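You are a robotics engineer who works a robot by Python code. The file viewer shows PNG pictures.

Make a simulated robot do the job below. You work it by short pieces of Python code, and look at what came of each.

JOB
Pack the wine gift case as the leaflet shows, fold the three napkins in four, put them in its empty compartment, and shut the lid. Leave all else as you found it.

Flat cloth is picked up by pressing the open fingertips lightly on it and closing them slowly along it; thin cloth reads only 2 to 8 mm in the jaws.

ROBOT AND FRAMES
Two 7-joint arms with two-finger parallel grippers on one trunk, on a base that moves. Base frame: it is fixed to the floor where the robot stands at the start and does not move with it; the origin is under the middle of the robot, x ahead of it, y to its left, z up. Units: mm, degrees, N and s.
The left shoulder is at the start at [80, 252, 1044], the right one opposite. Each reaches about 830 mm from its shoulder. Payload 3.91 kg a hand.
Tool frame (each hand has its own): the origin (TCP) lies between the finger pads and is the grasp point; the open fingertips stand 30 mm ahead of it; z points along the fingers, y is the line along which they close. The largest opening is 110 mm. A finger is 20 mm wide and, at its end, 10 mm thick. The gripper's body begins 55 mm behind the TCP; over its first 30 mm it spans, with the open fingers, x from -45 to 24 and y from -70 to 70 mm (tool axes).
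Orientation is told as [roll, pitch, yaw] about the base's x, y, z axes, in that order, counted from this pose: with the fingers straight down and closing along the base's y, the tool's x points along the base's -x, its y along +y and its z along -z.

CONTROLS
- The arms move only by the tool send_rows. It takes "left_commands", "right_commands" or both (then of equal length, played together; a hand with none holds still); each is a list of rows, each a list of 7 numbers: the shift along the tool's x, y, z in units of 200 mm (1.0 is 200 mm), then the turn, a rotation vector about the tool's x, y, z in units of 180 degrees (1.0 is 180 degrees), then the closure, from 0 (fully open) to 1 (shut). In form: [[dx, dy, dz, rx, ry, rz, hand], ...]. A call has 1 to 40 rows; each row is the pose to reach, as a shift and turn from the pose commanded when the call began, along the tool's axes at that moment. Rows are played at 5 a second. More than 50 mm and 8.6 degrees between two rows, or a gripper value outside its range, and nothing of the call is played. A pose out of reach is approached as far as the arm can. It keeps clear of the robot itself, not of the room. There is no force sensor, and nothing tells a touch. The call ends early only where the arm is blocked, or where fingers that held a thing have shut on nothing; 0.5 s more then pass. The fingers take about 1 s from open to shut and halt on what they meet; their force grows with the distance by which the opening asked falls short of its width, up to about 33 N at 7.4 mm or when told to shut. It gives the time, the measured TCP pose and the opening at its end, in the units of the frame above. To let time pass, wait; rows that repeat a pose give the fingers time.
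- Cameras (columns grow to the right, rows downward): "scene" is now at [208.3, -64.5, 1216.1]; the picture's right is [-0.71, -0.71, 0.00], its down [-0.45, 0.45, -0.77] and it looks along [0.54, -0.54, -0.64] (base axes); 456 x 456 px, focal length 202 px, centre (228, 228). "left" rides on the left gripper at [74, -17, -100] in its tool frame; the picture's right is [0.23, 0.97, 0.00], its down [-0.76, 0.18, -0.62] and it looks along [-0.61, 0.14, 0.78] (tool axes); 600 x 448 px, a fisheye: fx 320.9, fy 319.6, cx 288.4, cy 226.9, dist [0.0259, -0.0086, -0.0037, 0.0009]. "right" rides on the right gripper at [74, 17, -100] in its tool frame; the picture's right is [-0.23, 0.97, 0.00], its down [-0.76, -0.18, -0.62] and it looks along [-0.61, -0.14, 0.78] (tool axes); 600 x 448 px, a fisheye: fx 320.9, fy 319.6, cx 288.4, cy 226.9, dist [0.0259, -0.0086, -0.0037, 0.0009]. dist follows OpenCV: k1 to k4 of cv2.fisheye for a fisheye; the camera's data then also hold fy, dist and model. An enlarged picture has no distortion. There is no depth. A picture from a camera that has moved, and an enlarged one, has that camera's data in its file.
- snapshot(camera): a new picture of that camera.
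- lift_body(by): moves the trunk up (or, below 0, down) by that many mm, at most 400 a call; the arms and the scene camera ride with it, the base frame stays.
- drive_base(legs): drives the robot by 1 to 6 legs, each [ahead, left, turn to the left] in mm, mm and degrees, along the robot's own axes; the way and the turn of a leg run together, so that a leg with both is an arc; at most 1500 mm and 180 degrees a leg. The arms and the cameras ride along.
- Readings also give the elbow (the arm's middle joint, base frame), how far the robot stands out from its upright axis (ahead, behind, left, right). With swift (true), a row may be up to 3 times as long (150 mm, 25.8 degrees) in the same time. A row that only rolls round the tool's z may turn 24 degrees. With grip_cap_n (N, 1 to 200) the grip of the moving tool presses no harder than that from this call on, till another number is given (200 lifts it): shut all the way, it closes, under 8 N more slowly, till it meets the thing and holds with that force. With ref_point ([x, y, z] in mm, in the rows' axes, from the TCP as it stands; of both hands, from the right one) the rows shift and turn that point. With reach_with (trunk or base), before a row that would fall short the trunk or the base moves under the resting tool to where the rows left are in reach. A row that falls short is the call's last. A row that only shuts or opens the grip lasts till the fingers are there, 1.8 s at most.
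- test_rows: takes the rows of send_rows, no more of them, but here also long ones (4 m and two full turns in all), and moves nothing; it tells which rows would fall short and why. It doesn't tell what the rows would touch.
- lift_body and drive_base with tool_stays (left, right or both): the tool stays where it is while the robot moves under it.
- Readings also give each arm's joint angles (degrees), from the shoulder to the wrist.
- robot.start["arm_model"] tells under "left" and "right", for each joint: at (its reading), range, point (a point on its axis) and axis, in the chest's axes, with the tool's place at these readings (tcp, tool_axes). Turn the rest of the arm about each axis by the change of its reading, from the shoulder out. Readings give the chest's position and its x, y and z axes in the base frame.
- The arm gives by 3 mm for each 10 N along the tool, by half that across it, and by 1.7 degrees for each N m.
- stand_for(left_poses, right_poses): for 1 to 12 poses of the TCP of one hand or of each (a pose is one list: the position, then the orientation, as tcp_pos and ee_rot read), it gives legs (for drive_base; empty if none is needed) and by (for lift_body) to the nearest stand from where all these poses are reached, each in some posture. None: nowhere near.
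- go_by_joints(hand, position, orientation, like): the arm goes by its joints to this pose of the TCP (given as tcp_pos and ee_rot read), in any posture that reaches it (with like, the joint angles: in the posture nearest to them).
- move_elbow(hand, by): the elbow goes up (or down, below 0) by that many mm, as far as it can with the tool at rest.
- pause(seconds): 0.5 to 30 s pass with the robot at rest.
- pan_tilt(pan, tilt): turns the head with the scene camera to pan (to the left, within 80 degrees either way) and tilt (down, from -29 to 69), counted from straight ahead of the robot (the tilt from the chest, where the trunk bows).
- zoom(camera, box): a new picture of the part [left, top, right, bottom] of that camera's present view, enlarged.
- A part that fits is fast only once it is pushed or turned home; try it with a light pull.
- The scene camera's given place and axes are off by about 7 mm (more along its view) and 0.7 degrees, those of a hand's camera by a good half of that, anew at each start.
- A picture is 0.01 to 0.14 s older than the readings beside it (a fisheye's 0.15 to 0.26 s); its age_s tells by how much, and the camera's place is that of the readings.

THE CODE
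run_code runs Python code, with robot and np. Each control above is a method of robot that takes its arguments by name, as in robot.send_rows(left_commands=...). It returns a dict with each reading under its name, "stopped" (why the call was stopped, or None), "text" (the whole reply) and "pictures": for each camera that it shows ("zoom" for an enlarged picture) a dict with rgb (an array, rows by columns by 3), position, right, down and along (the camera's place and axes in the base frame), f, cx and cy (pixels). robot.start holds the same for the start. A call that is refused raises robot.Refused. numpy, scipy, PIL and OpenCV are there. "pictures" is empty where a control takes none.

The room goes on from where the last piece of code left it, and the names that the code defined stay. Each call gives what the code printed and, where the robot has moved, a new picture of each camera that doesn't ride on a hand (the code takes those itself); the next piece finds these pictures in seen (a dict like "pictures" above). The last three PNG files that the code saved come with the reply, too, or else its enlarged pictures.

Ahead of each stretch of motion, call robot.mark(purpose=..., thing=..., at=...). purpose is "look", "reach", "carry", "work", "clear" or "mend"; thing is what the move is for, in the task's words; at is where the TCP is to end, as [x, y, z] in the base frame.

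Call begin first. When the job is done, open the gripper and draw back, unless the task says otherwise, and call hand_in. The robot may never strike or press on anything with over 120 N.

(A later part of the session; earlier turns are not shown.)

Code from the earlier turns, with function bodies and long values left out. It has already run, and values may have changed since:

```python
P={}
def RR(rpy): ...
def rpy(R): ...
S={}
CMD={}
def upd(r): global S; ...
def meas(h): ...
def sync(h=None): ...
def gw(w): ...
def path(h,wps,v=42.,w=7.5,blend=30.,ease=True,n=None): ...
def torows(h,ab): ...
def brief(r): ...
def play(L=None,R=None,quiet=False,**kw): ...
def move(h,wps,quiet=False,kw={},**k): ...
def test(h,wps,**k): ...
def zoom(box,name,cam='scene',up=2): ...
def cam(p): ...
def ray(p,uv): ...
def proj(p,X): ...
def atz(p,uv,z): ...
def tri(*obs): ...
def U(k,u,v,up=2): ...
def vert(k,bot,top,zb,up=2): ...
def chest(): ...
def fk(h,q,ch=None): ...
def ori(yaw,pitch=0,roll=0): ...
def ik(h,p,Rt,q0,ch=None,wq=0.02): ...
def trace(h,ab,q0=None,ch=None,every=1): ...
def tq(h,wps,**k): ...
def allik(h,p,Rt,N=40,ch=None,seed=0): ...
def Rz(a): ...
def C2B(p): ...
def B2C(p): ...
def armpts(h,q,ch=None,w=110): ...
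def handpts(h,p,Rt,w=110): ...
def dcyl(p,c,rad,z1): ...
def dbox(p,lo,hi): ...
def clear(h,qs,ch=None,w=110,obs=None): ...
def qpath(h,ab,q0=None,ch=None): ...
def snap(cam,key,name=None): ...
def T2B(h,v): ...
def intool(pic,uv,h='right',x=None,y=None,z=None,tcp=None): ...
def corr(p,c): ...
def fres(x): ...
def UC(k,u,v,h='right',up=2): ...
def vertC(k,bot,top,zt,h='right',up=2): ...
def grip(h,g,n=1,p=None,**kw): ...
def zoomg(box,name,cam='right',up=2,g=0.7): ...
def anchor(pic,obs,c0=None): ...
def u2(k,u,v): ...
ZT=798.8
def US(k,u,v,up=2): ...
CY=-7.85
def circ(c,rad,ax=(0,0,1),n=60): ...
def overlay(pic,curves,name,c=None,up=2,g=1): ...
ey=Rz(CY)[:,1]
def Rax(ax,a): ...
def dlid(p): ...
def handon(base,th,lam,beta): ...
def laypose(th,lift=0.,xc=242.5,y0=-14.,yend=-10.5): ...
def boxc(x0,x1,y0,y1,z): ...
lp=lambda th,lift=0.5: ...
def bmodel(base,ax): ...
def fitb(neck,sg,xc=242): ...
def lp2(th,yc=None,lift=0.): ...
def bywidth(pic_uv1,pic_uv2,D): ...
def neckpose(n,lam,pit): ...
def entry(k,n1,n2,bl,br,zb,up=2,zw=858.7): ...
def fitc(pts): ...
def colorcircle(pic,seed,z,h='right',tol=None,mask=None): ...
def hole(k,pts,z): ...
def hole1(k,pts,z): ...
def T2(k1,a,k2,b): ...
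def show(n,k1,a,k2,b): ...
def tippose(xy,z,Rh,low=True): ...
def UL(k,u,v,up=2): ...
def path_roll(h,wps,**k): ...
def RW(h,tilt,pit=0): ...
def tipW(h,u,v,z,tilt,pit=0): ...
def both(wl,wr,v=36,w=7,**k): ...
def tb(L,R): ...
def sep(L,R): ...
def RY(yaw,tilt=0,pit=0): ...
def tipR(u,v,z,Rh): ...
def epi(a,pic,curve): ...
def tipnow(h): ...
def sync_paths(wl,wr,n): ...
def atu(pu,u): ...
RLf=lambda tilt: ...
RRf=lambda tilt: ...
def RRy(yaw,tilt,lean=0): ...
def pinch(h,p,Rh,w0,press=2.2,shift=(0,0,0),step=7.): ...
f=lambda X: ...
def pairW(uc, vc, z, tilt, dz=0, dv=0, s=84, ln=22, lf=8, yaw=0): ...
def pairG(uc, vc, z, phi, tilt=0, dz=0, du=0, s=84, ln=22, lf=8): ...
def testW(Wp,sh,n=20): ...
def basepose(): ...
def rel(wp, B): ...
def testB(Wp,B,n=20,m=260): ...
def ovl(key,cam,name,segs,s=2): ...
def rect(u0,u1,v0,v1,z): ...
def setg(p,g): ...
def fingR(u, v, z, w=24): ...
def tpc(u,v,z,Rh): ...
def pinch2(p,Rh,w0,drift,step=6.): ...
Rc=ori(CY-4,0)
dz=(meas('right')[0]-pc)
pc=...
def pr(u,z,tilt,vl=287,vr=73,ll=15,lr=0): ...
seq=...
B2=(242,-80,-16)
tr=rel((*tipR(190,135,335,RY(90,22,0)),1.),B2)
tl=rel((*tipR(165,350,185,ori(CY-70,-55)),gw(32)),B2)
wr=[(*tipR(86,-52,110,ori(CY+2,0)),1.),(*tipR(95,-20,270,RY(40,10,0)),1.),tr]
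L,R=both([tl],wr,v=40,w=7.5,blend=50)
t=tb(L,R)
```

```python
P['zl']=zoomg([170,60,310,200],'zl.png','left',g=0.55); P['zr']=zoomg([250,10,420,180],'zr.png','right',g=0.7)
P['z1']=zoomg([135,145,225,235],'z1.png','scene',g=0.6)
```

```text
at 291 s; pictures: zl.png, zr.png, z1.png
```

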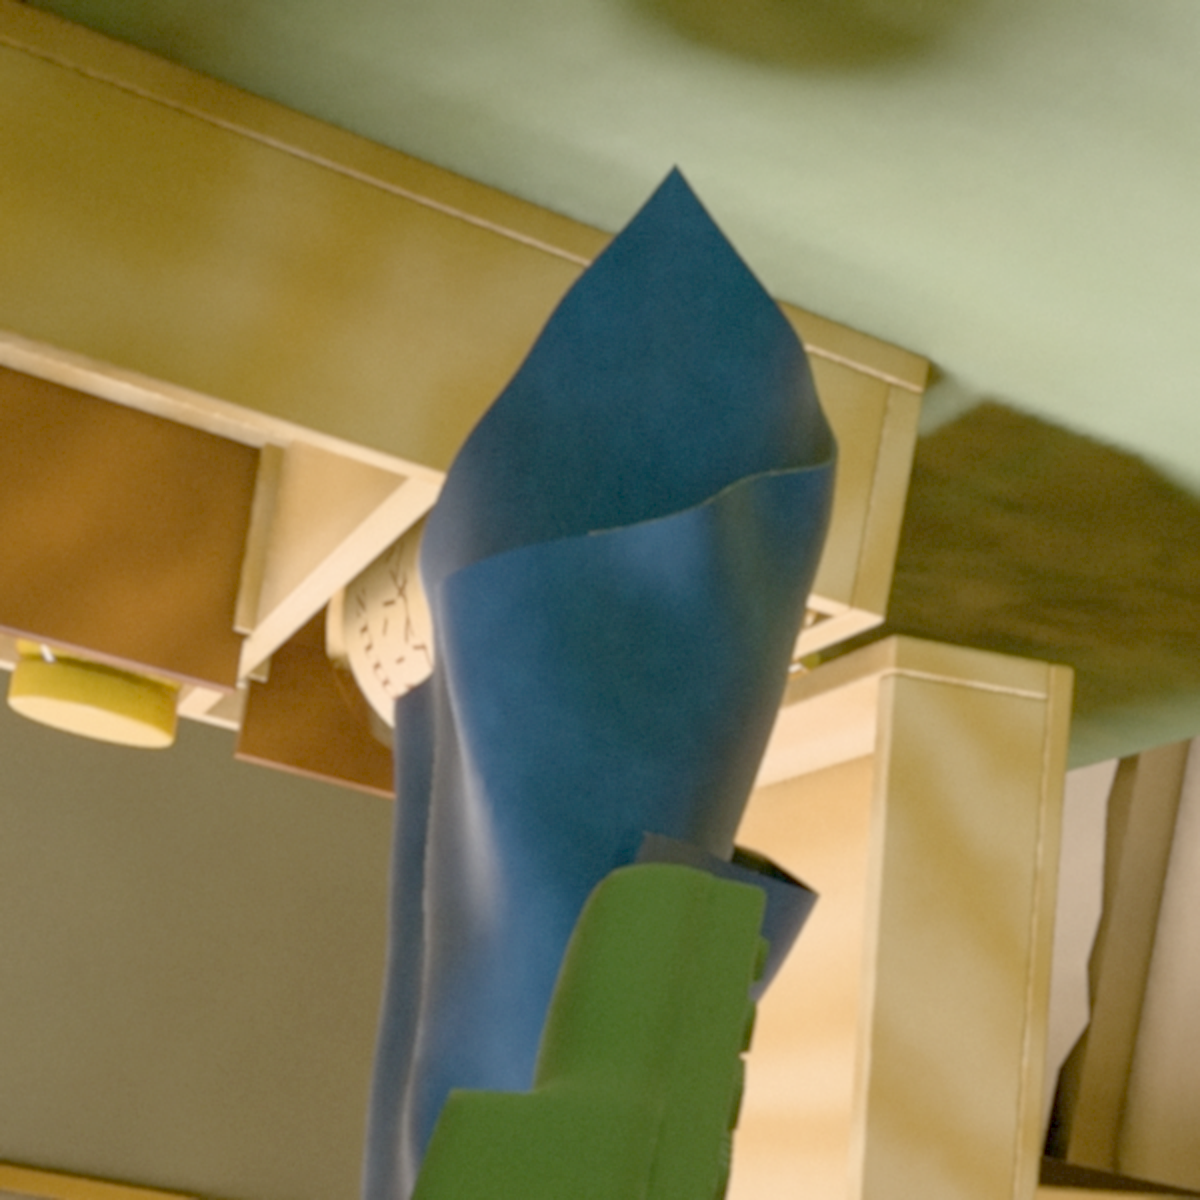

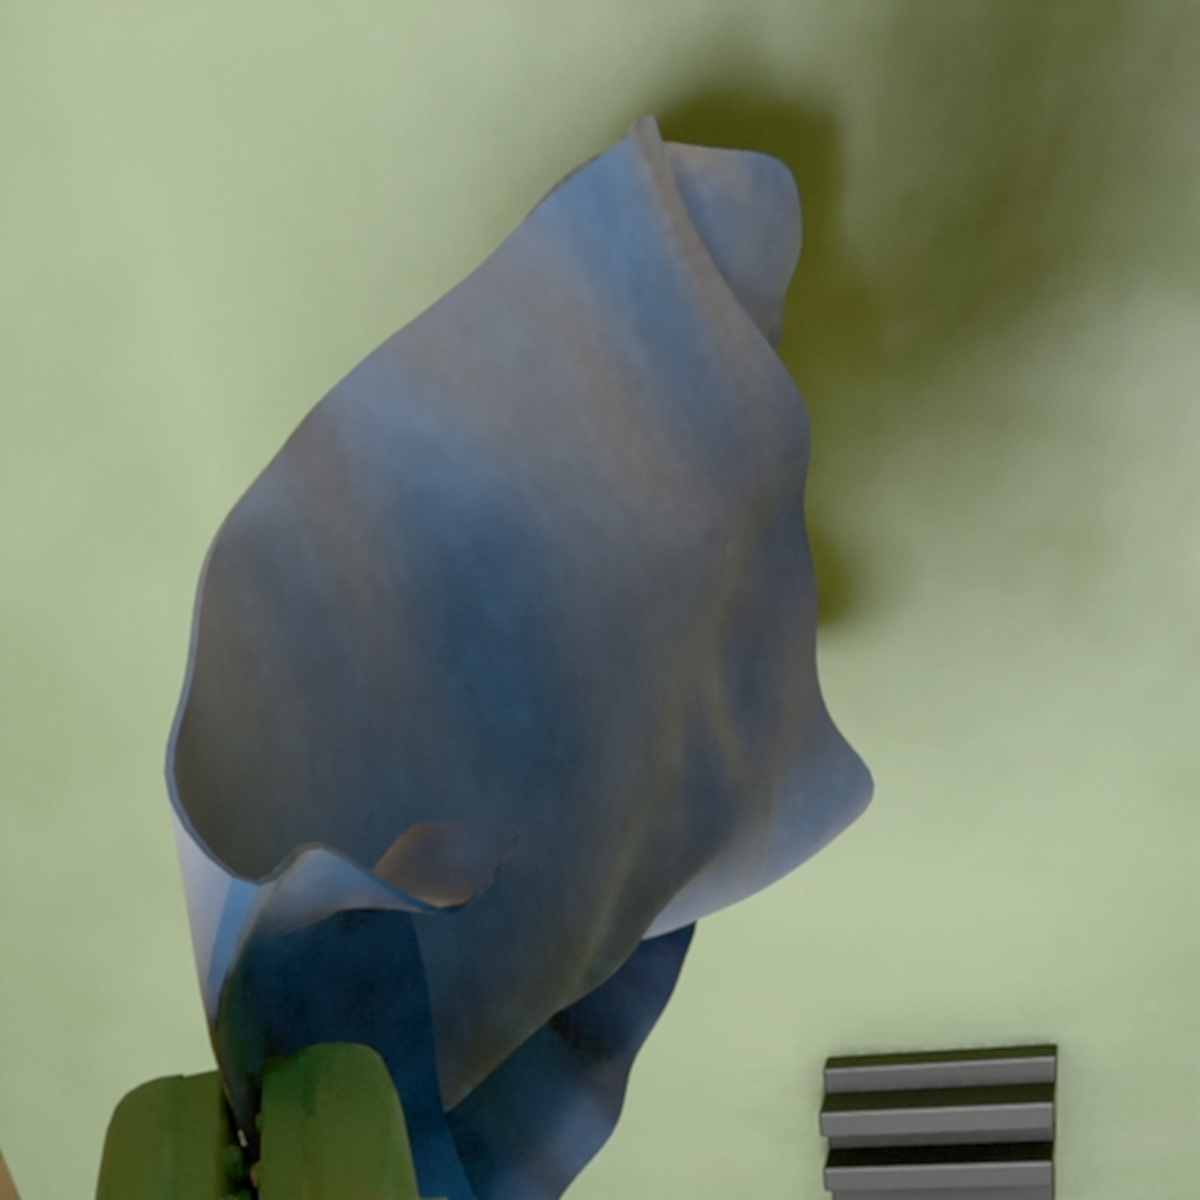

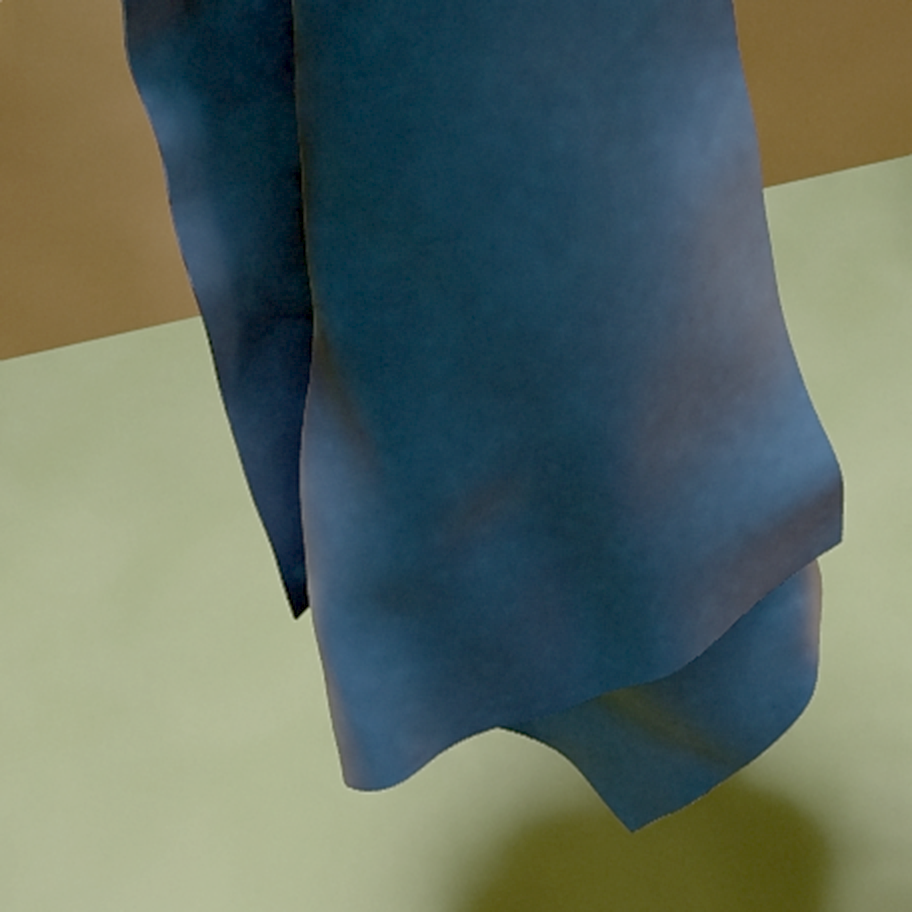

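```python
def T(*o):
    X,e=tri(*o); return B2C(X).round(1),e.round(1)
print('B a',T(US('z1',296,618),UL('zl',645,833))); print('B b',T(US('z1',296,618),UL('zl',818,895)))
print('bottom',T(US('z1',633,831),UL('zl',675,165))); print('A',T(US('z1',842,541),UL('zl',397,698),UC('zr',645,118)))
for uv in [(296,618),(245,460),(200,315),(160,160),(128,70)]:
    o,d=ray(*US('z1',*uv)); oc=B2C(o); dc=B2C(o+d)-oc; print(uv,[(oc+dc*(u-oc[0])/dc[0]).round() for u in (170,190,210)])
P['zl2']=zoomg([200,130,320,250],'zl2.png','left',g=0.5)
```

```text
B a (array([190.5, 194.4, 150.5]), array([2.5, 2.5]))
B b (array([207. , 196.9, 146.7]), array([6.7, 6.7]))
bottom (array([194.6, 136.9,  45. ]), array([2.5, 2.5]))
A (array([191.2,  76.5, 125. ]), array([ 8.8, 15.8,  7.6]))
(296, 618) [array([170., 192., 175.]), array([190., 194., 155.]), array([210., 197., 134.])]
(245, 460) [array([170., 190., 216.]), array([190., 193., 198.]), array([210., 195., 180.])]
(200, 315) [array([170., 189., 247.]), array([190., 191., 232.]), array([210., 193., 216.])]
(160, 160) [array([170., 186., 276.]), array([190., 188., 262.]), array([210., 190., 249.])]
(128, 70) [array([170., 186., 291.]), array([190., 188., 279.]), array([210., 190., 266.])]
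at 291 s; pictures: zl2.png
```

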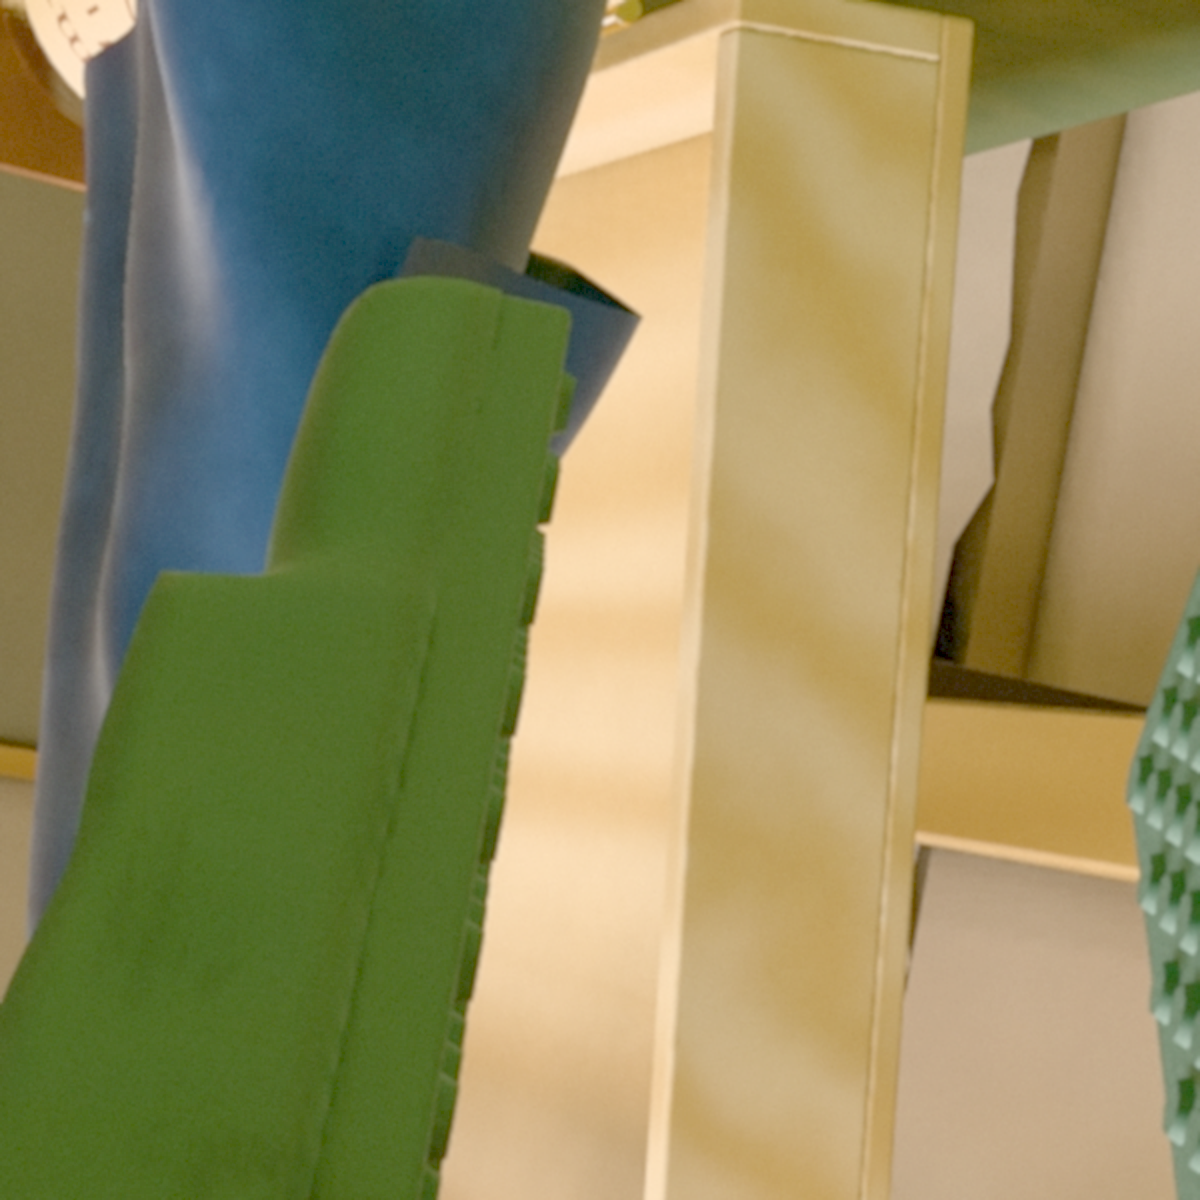

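```python
print([B2C(atz(*US('z1',*uv),ZT+152)).round(1) for uv in [(296,618),(310,604)]])
Ra=ori(CY-52,-60); za=Ra[:,2]@Rz(CY)
tgt=np.array([190,194,170.])
w=(*tipR(*(tgt-za*55),Ra),gw(34)); t=tq('left',[w]); print(t)
if 'every row' in t:
    robot.mark(purpose='reach',thing='blue napkin',at=list(w[0]))
    r=move('left',[w],v=36)
    P['zl']=zoomg([190,60,390,260],'zl.png','left',g=0.55); P['z1']=zoomg([105,135,205,235],'z1.png','scene',g=0.6)
```

```text
[array([192.6, 194.7, 152. ]), array([195.5, 191.4, 152. ])]
every row is in reach
t=292.6 stopped=None
 left: [ 702.1  -91.4 1011.4] [ -0.6 -59.9 -59.5] w=34.2 q=[ 87.2  57.8 -59.1 143.8  45.4 -57.6  43.8] elb=[ 627.8  350.  1030. ]
 right: [ 719.3 -213.2 1161.9] [-22.   -0.1  81.6] w=2.1 q=[150.6  13.7 -90.8  93.1 100.9 -88.1 -17.9] elb=[ 494.  -467.  1296.1]
at 293 s; pictures: scene, zl.png, z1.png
```

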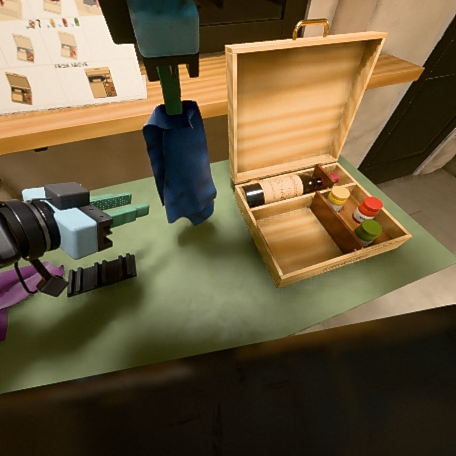

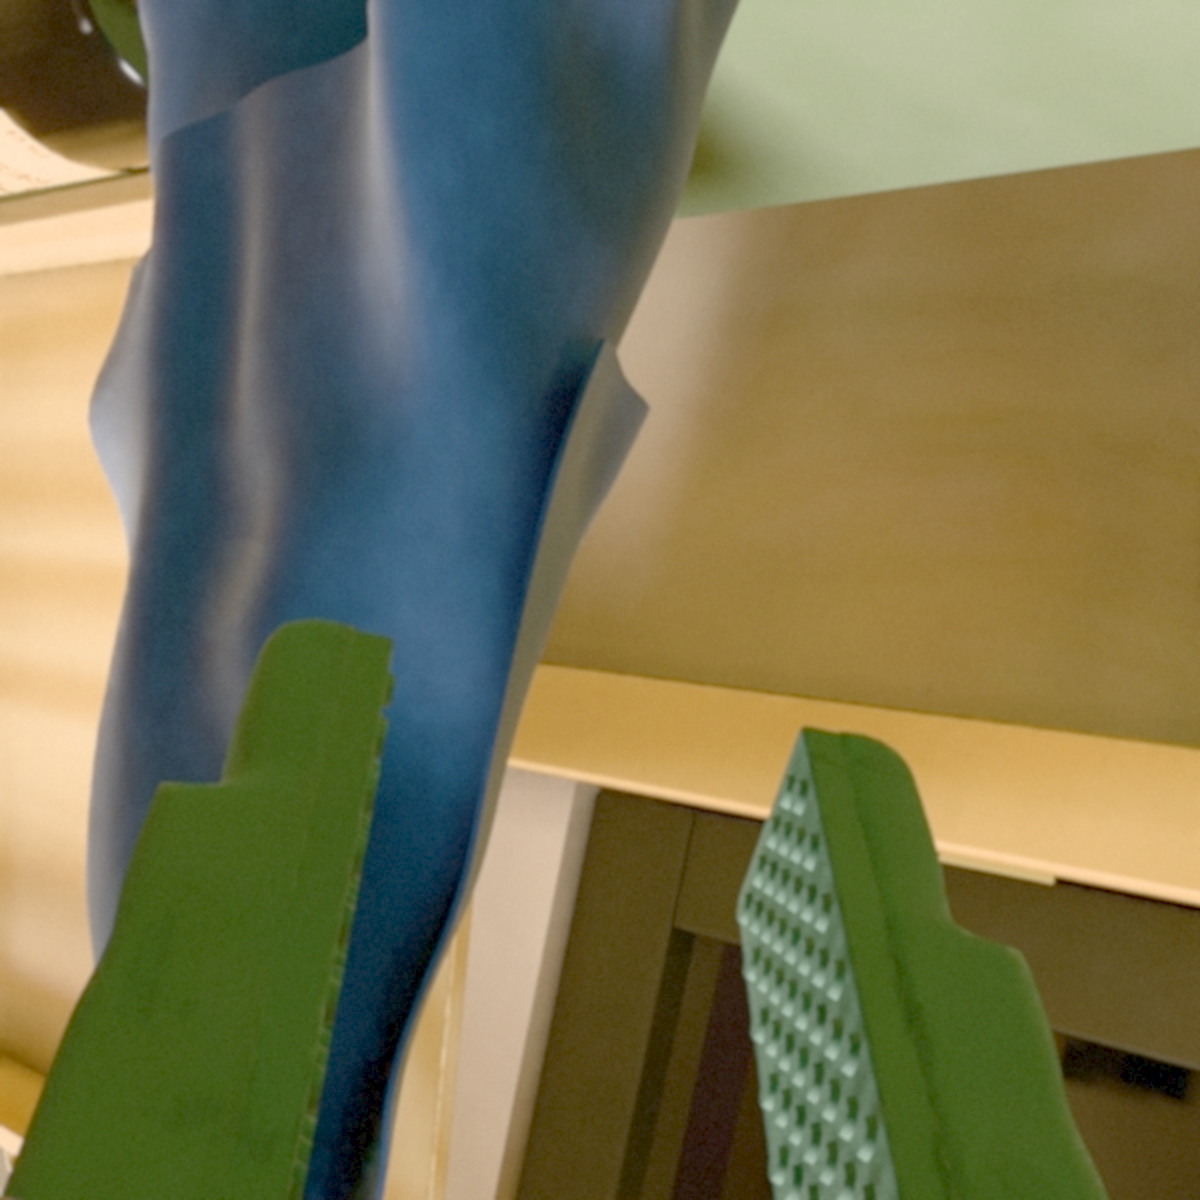

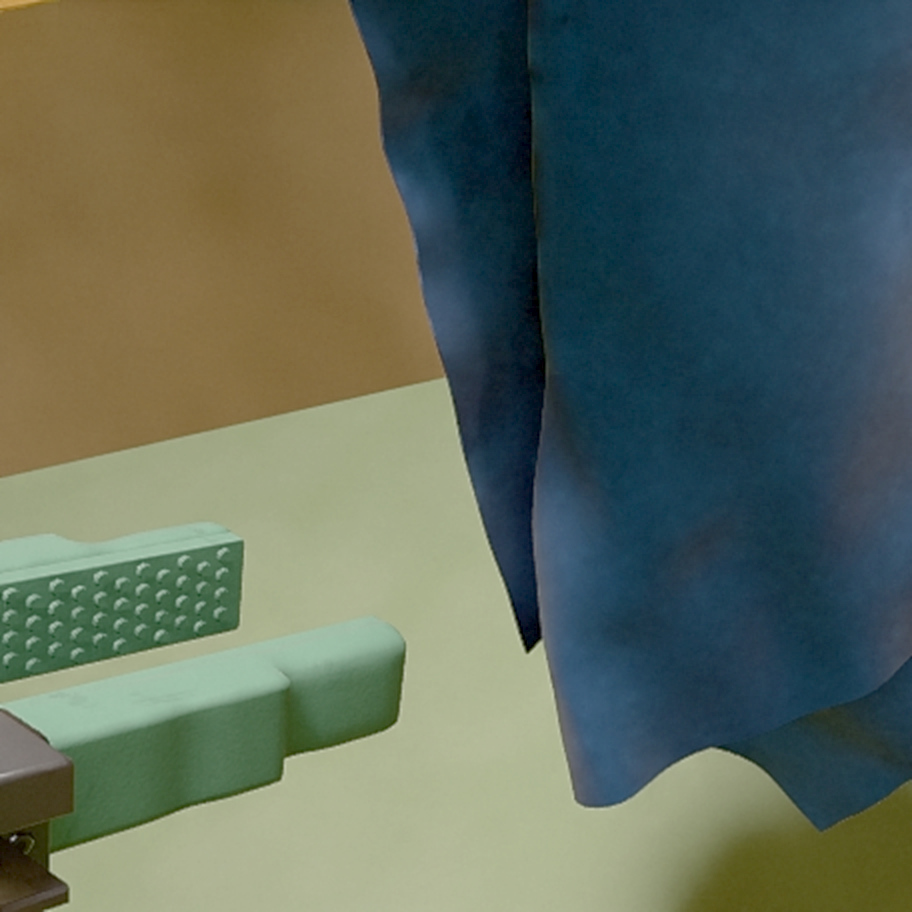

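```python
print('B',T(US('z1',528,653),UL('zl',606,340)))
pic=UL('zl',0,0)[0]; curve=[(606,340),(570,420),(540,530),(515,650),(492,780),(468,900),(420,1010),(385,1130)]
for uv in [(505,590),(480,520),(462,450),(445,370)]:
    X,e,q=epi(US('z1',*uv),pic,curve); print(B2C(X).round(1),round(e,1),q.round())
o,d=ray(*UL('zl',649,408)); oc=B2C(o); dc=B2C(o+d)-oc; print([(oc+dc*(u-oc[0])/dc[0]).round() for u in (205,210,215)])
print('finger check',T(US('z1',243,630),UL('zl',805,728)), B2C(T2B('left',[10,17,30])).round(1))
```

```text
B (array([190.4, 196.9, 150.6]), array([2.1, 2.1]))
[184.3 196.4 179.7] 0.1 [523. 610.]
[185.  195.9 199.3] 0.1 [491. 785.]
[184.6 194.2 218.1] 0.1 [448. 946.]
[183.  191.6 238.4] 0.0 [ 391. 1110.]
[array([205., 188., 152.]), array([210., 183., 150.]), array([215., 178., 149.])]
finger check (array([178.1, 245.3, 189.3]), array([1.4, 1.4])) [172.6 245.8 188.8]
at 293 s; pictures: none, as the robot has not moved
```

```python
print('B hand only',T(UL('zl2',416,240),UL('zl',606,340)))
Ra=ori(CY-48,-82); za=Ra[:,2]@Rz(CY)
e0=np.array([184.5,197,171.]); tp=e0+za*18
wps=[(*tipR(*(e0-za*22),Ra),gw(28)),(*tipR(*tp,Ra),gw(26))]
t=tq('left',wps); print(t)
if 'every row' in t:
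    robot.mark(purpose='reach',thing='blue napkin',at=list(wps[-1][0]))
    r=move('left',wps,v=24,w=7,blend=10)
    P['zl']=zoomg([210,80,370,240],'zl.png','left',g=0.55,up=1); P['z1']=zoomg([115,145,205,235],'z1.png','scene',g=0.6)
```

```text
B hand only (array([188.2, 197. , 149.4]), array([0., 0.]))
left hand would fall short: row 1, 2, 3 (row 1: joint 4 at its end (1 is at the shoulder); short by 6.0 mm and 3.0 degrees; another posture of the arm reaches the last pose; with reach_with the robot looks for a place from which the rows are in reach)
at 293 s; pictures: scene
```

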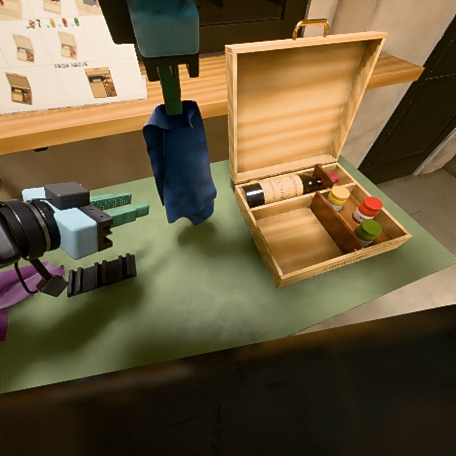

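```python
e0=np.array([183.5,197,170.])
for yw,pt,b in [(-52,-82,18),(-56,-82,18),(-60,-80,18),(-64,-80,18)]:
    Ra=ori(CY+yw,pt); za=Ra[:,2]@Rz(CY); tp=e0+za*18+[1.5,0,0]
    wps=[(*tipR(*(e0-za*b),Ra),gw(30)),(*tipR(*tp,Ra),gw(28))]
    t=tq('left',wps,v=24,w=7,blend=10); print(yw,t[:150])
    if 'every row' in t: break
if 'every row' in t:
    robot.mark(purpose='reach',thing='blue napkin',at=list(wps[-1][0]))
    r=move('left',wps,v=24,w=7,blend=10)
    P['zl']=zoomg([210,80,370,240],'zl.png','left',g=0.55,up=1); P['z1']=zoomg([115,145,205,235],'z1.png','scene',g=0.6)
```

```text
-52 left hand would fall short: row 1 (row 1: joint 4 at its end (1 is at the shoulder); short by 5.0 mm and 3.0 degrees; another posture of the arm reach
-56 every row is in reach
t=294.3 stopped=None
 left: [ 727.9 -140.1  970.9] [  0.1 -81.7 -63.9] w=28.1 q=[ 67.1  50.6 -58.  132.7  11.3 -30.1  48.4] elb=[599.1 330.  950.2]
 right: [ 719.5 -213.5 1161.8] [-22.   -0.1  81.6] w=2.1 q=[150.5  13.7 -90.9  93.1 100.8 -88.  -17.9] elb=[ 493.  -467.1 1296. ]
at 295 s; pictures: scene, zl.png, z1.png
```

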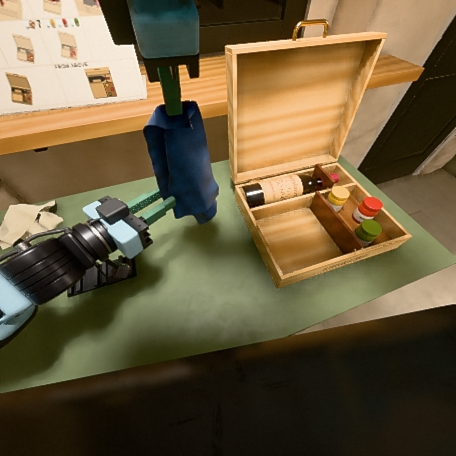

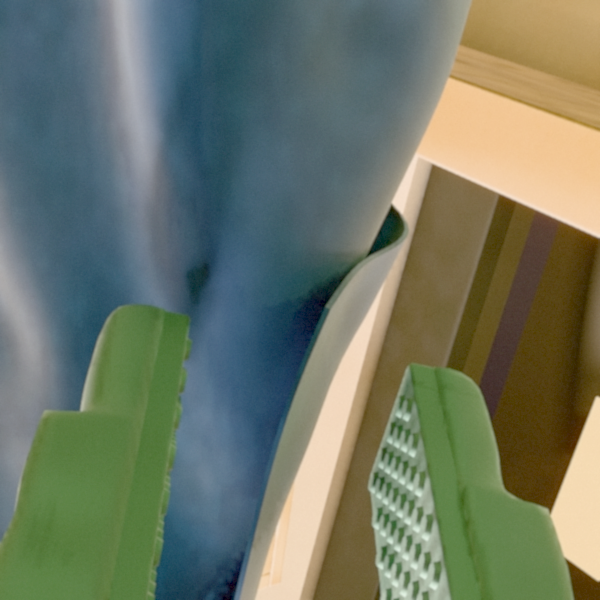

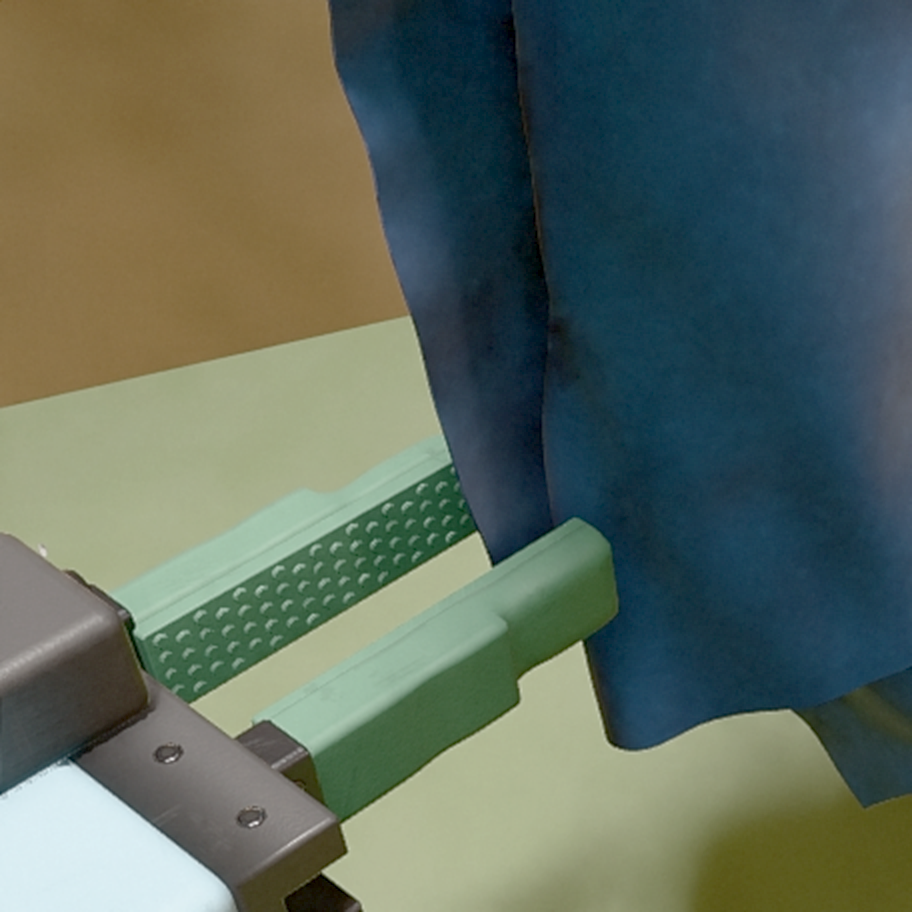

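```python
p0=CMD['left']['p']; Ra=CMD['left']['R']
robot.mark(purpose='work',thing='blue napkin',at=list(p0))
r=play(L=[(p0-Ra[:,2]*1.1*(i+1)+Ra[:,1]*0.7*min(i+1,3),Ra,gw(w)) for i,w in enumerate([18,9,0])]+[(p0-Ra[:,2]*3.3+Ra[:,1]*2.1+[0,0,1.2],Ra,1.)])
P['zl0']=zoomg([210,80,370,240],'zl0.png','left',g=0.55,up=1)
if S['left_grip_width']>1:
    wl=[(*tipR(185,245,195,ori(CY-70,-66)),1.),(*tipR(185,285,265,RY(-90,10,-30)),1.)]
    t=tq('left',wl,v=34); print(t)
    if 'every row' in t:
        r=move('left',wl,v=34)
        P['zl']=zoomg([170,40,410,280],'zl.png','left',g=0.55,up=1); P['z1']=zoomg([40,60,240,260],'z1.png','scene',g=0.7)
```

```text
t=296.4 stopped=None
 left: [ 727.9 -136.5  971.9] [  1.8 -82.  -65.7] w=1.8 q=[ 66.6  51.3 -57.6 133.   11.  -29.4  48.4] elb=[596.9 334.1 951. ]
 right: [ 719.5 -213.5 1161.8] [-22.   -0.2  81.6] w=2.1 q=[150.5  13.7 -90.9  93.1 100.8 -88.  -17.9] elb=[ 493.  -467.1 1296. ]
every row is in reach
t=299.5 stopped=None
 left: [ 742.5  -47.9 1089.9] [  11.4  -29.6 -103.6] w=1.8 q=[135.1  56.9 -86.1 117.9 108.  -69.9 -21.3] elb=[ 644.2  340.  1181.8]
 right: [ 719.6 -213.7 1161.5] [-22.   -0.2  81.6] w=2.1 q=[150.5  13.7 -90.9  93.1 100.8 -88.  -17.9] elb=[ 493.9 -466.9 1295.9]
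at 300 s; pictures: scene, zl0.png, zl.png, z1.png
```

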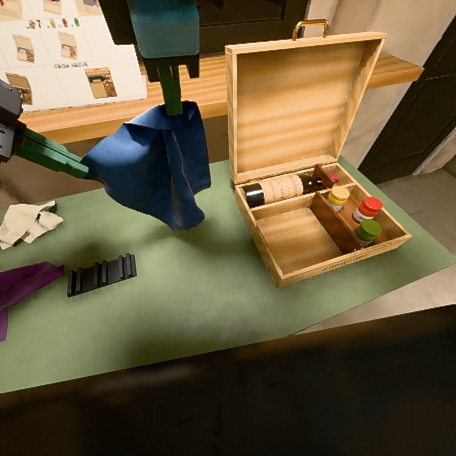

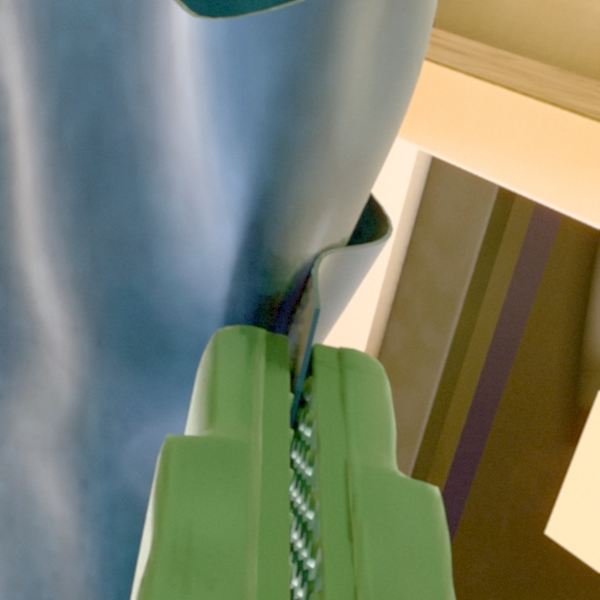

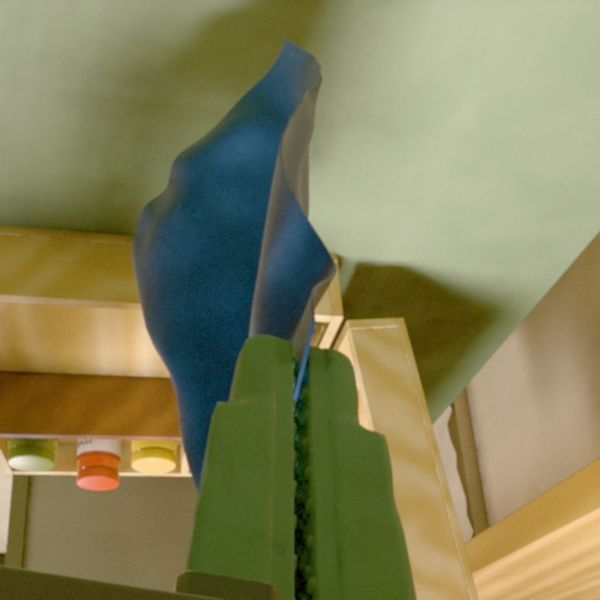

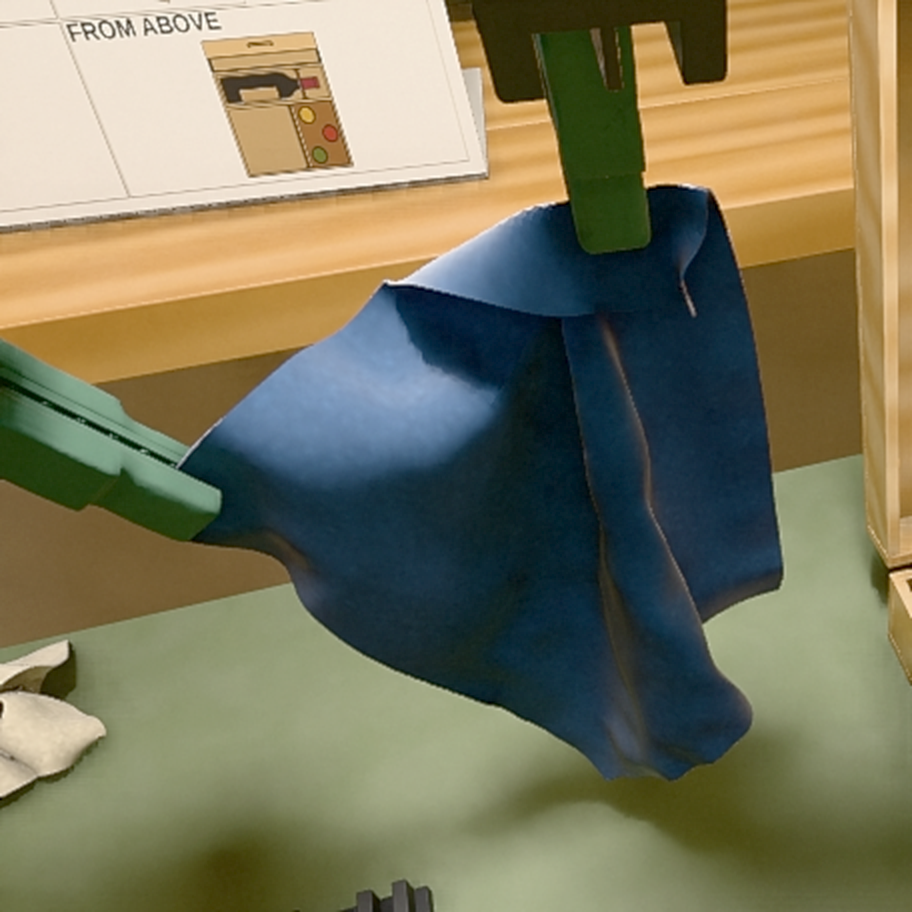

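```python
wl=[(*tipR(188,288,335,RY(-90,16,-20)),1.),(*tipR(190,288,398,RY(-90,18,-12)),1.)]
wr=[(*tipR(190,150,290,RY(88,14,-25)),1.),(*tipR(185,190,232,RY(84,6,-52)),1.)]
L,R=sync_paths(wl,wr,10); print(sep(L,R))
save={h:dict(CMD[h]) for h in CMD}; CMD['right']=dict(zip('pRg',R[-1]))
p,Rm,_=R[-1]
R2=[(p+[0,0,-1.2],Rm,gw(16)),(p+[0,0,-2.4],Rm,gw(32))]; CMD['right']=dict(zip('pRg',R2[-1]))
R3=path('right',[(*tipR(176,140,225,ori(CY+80,-70)),gw(32)),(*tipR(172,125,200,ori(CY+78,-82)),gw(32))],v=30,w=7)
CMD.update(save)
RR_=R+R2+R3; LL=L+[L[-1]]*(len(RR_)-len(L)); t=tb(LL,RR_); print(len(RR_),t); clear('right',qpath('right',RR_),w=32)
if 'every row' in t:
    robot.mark(purpose='mend',thing='blue napkin',at=list(RR_[-1][0]))
    r=play(L=LL,R=RR_)
    P['zr']=zoomg([170,40,410,280],'zr.png','right',g=0.55); P['z1']=zoomg([40,40,240,240],'z1.png','scene',g=0.7)
```

```text
[161. 151. 145. 143. 146. 152. 162. 175. 186. 193.]
18 every row is in reach
{'lid': (93, 'body', 17), 'case': (45, 'cam', 17), 'table': (105, 'cam', 17)}
t=306.7 stopped=None
 left: [ 741.9  -53.8 1224.6] [  18.4  -11.4 -101.4] w=1.8 q=[153.5  41.6 -84.2 103.4 109.5 -94.5 -16.9] elb=[ 646.2  272.  1278.1]
 right: [ 699.9 -248.8 1003.2] [ -1.1 -81.9  71.3] w=31.5 q=[ 84.   44.3 -62.3 110.2 126.8 -33.6 -58.1] elb=[ 390.3 -606.8  986.8]
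at 308 s; pictures: scene, zr.png, z1.png
```

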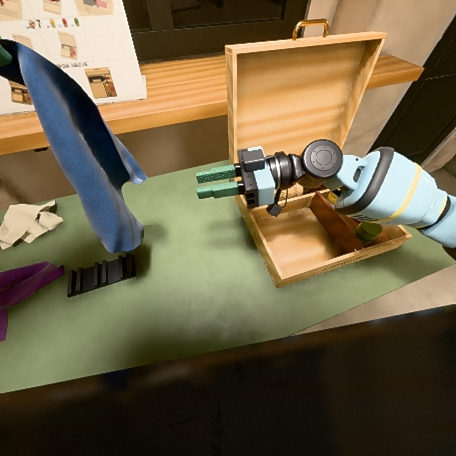

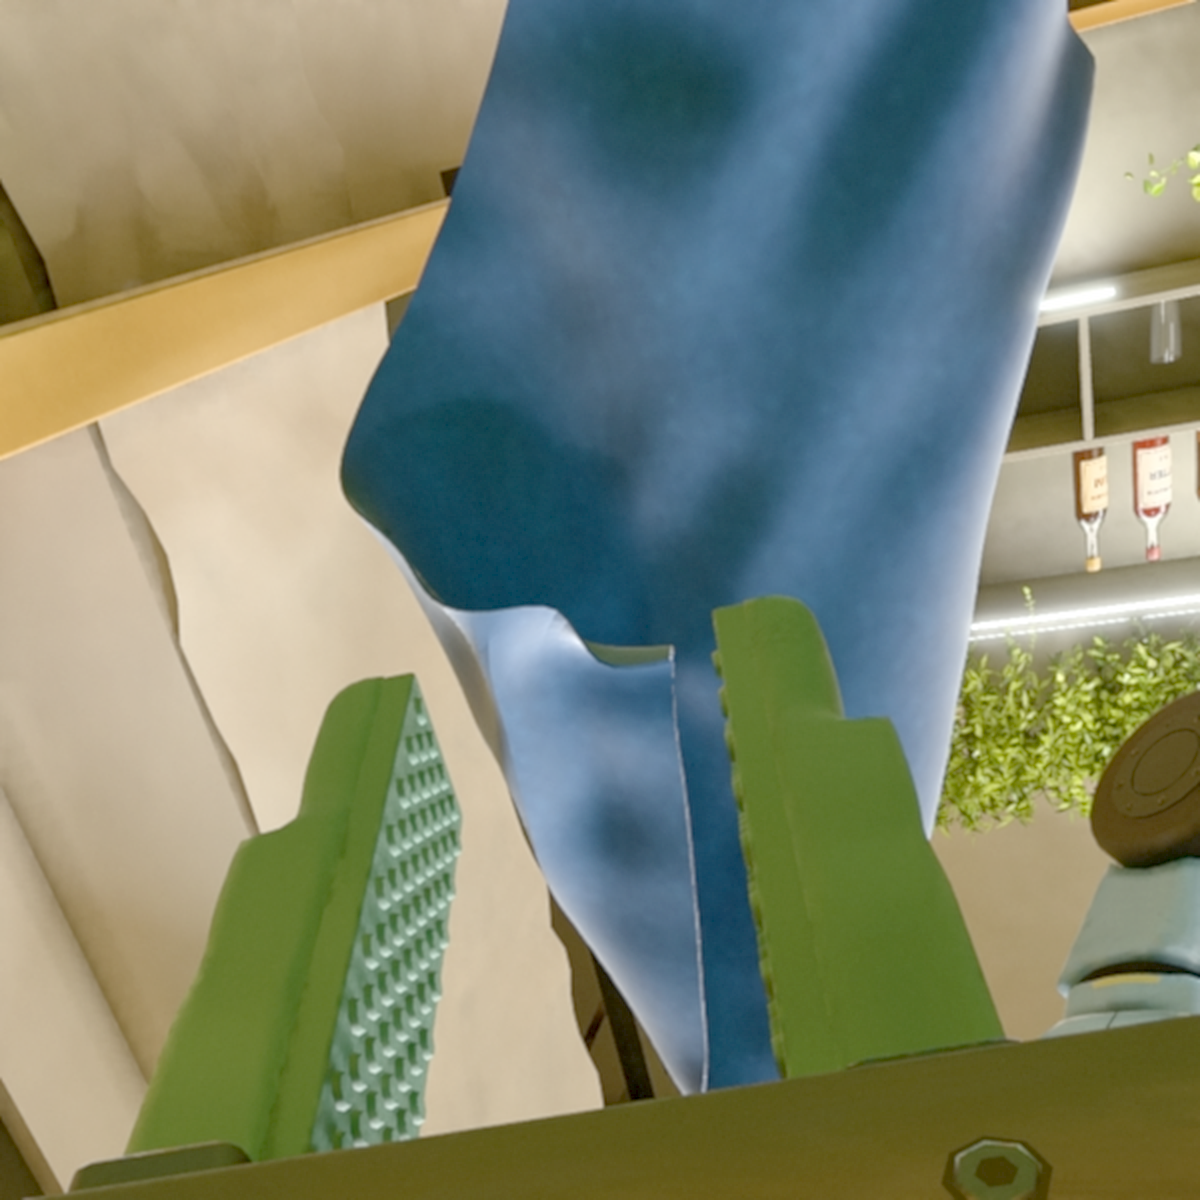

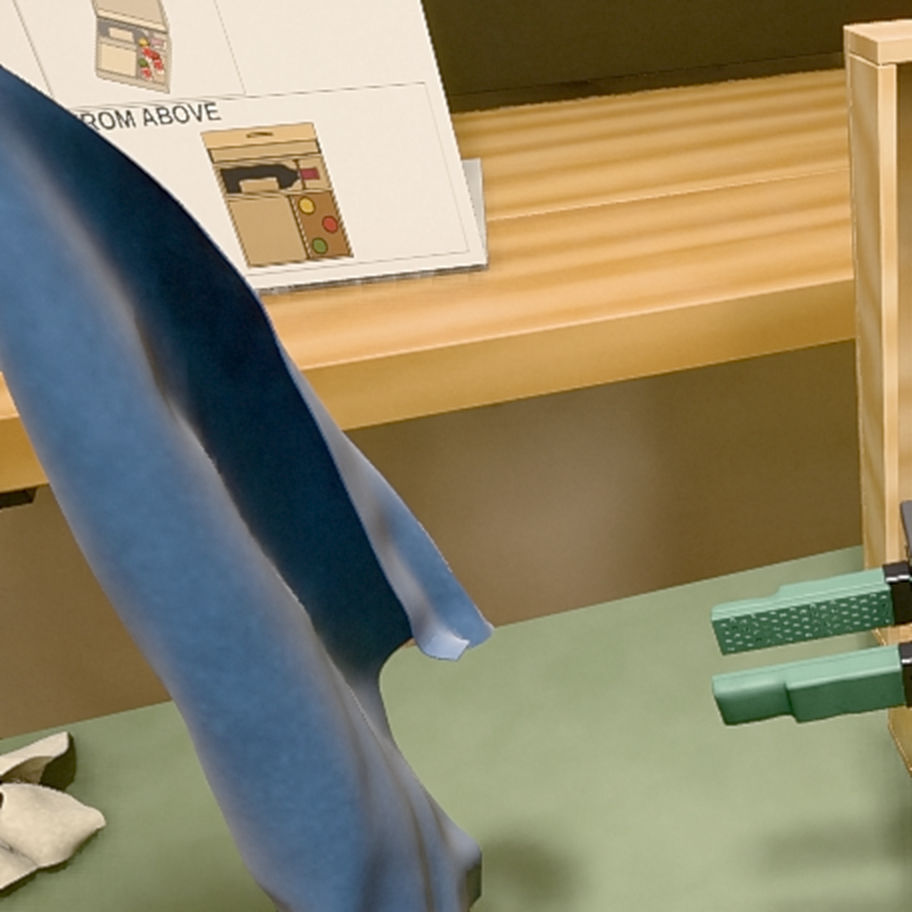

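```python
P['z2']=zoomg([105,145,160,200],'z2.png','scene',g=0.7); P['zl']=zoomg([150,0,450,300],'zl.png','left',g=0.6)
print('tip',T(US('z1',412,643),UC('zr',672,647))); print('b1',T(US('z1',458,660),UC('zr',610,666))); print('b2',T(US('z1',469,642),UC('zr',555,607))); print('b3',T(US('z1',493,630),UC('zr',440,607)))
pic=UC('zr',0,0)[0]; curve=[(672,647),(677,740),(690,850),(700,980),(706,1090)]
for uv in [(408,620),(385,570),(360,520),(335,460)]:
    X,e,q=epi(US('z1',*uv),pic,curve); print(B2C(X).round(1),round(e,1),q.round())
```

```text
tip (array([189.2, 232.7, 230.6]), array([1.8, 1.8]))
b1 (array([192.9, 217.6, 222.6]), array([4.3, 4.3]))
b2 (array([204.3, 216.1, 214.4]), array([1.2, 1.2]))
b3 (array([220.4, 207.1, 207.3]), array([0.7, 0.7]))
[189.  229.1 243.3] 0.3 [676. 724.]
[190.8 229.  263.5] 0.1 [686. 818.]
[192.6 229.3 282.3] 0.1 [694. 899.]
[194.7 228.5 302.1] 0.2 [700. 980.]
at 309 s; pictures: z2.png, zl.png
```

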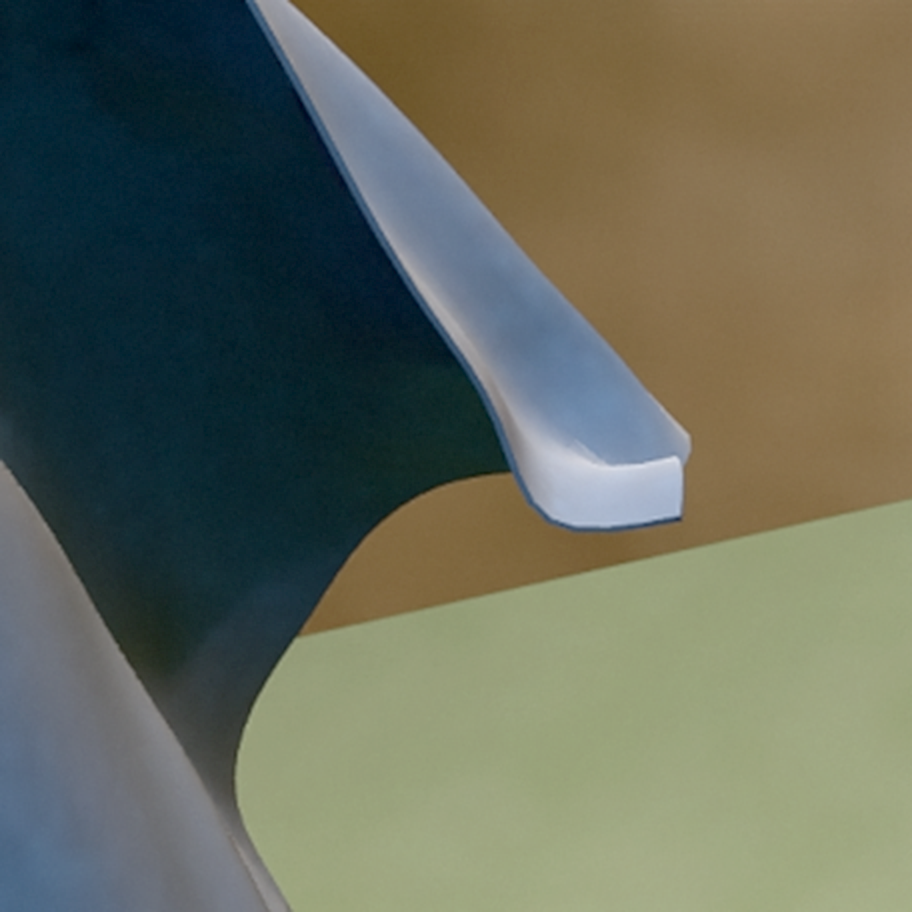

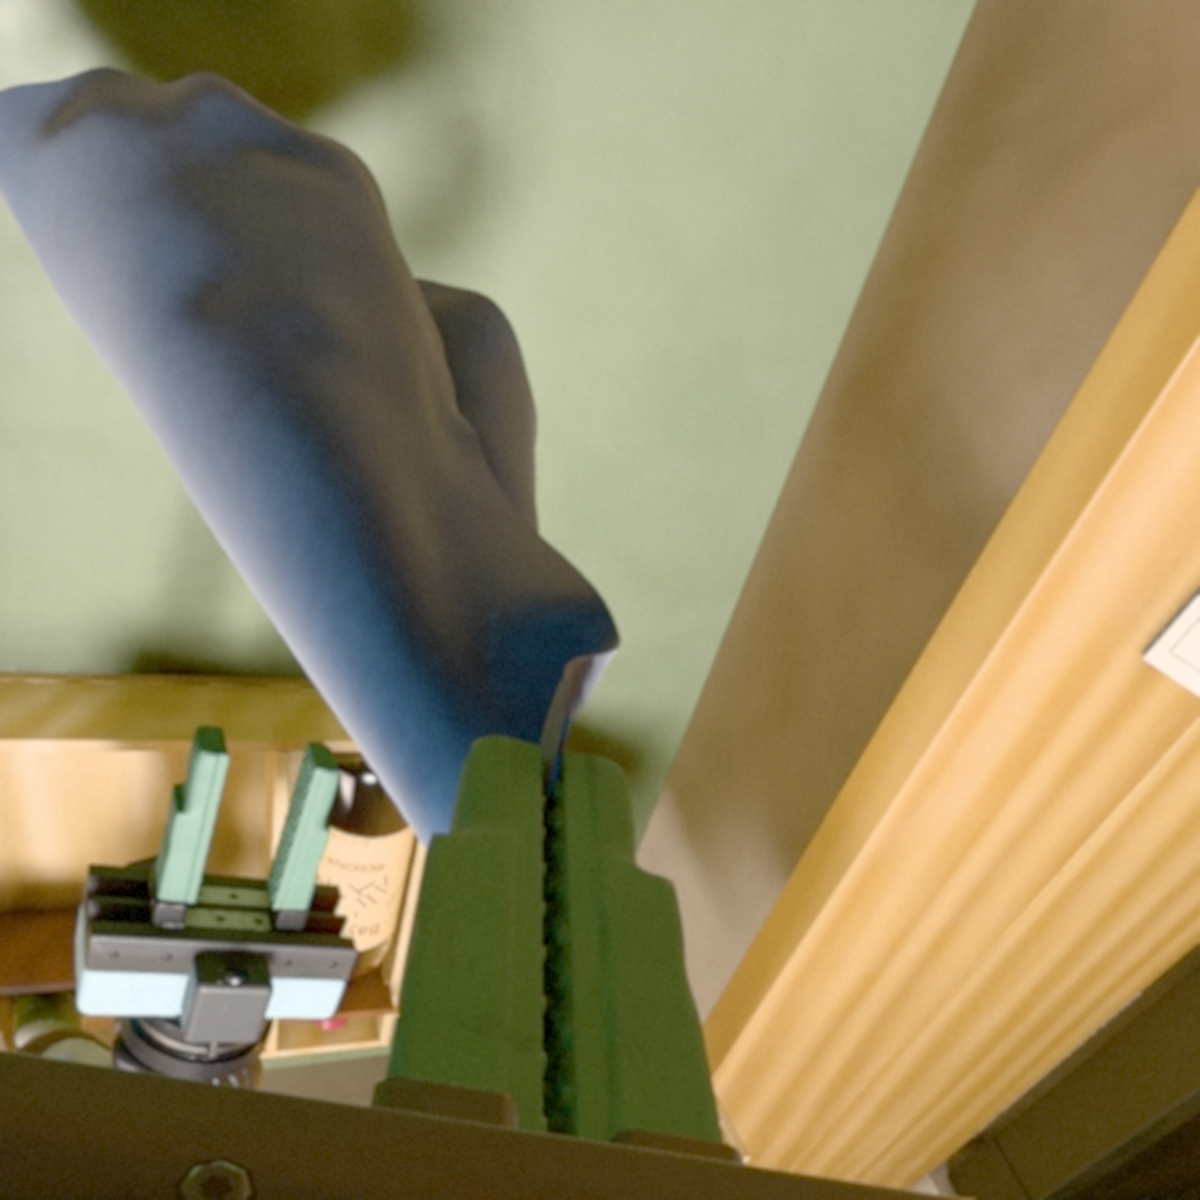

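```python
Rl=Rz(45)@CMD['left']['R']
wl=[(*tipR(185,276,398,Rl),1.)]
e0=np.array([185,276,0])+Rz(45)@np.array([-1,-59,243.]); print(e0)
Ra=ori(CY+42,-84); za=Ra[:,2]@Rz(CY)
wr=[(*tipR(*(e0-za*48),Ra),gw(34))]
L,R=both(wl,wr,v=30,w=6); t=tb(L,R); print(len(L),t)
print(tb(L+[L[-1]],R+[(*tipR(*(e0+za*18),Ra),gw(34))]))
if 'every row' in t:
    robot.mark(purpose='reach',thing='blue napkin',at=list(wr[-1][0]))
    r=play(L=L,R=R)
    P['zr']=zoomg([190,60,390,260],'zr.png','right',g=0.55); P['z1']=zoomg([100,120,200,220],'z1.png','scene',g=0.7)
```

```text
[226.  233.6 243. ]
9 every row is in reach
every row is in reach
t=311.8 stopped=None
 left: [ 732.7  -73.  1224.6] [ 18.5 -11.3 -56.7] w=1.8 q=[ 161.    31.   -93.   100.6  107.9 -101.3   29.8] elb=[ 635.   220.2 1322. ]
 right: [ 714.2 -163.9 1050.6] [  0.5 -84.   33.8] w=34.4 q=[ 72.8  21.3 -53.7 129.1  17.  -52.4  35.3] elb=[ 437.9 -500.9  904.1]
at 313 s; pictures: scene, zr.png, z1.png
```

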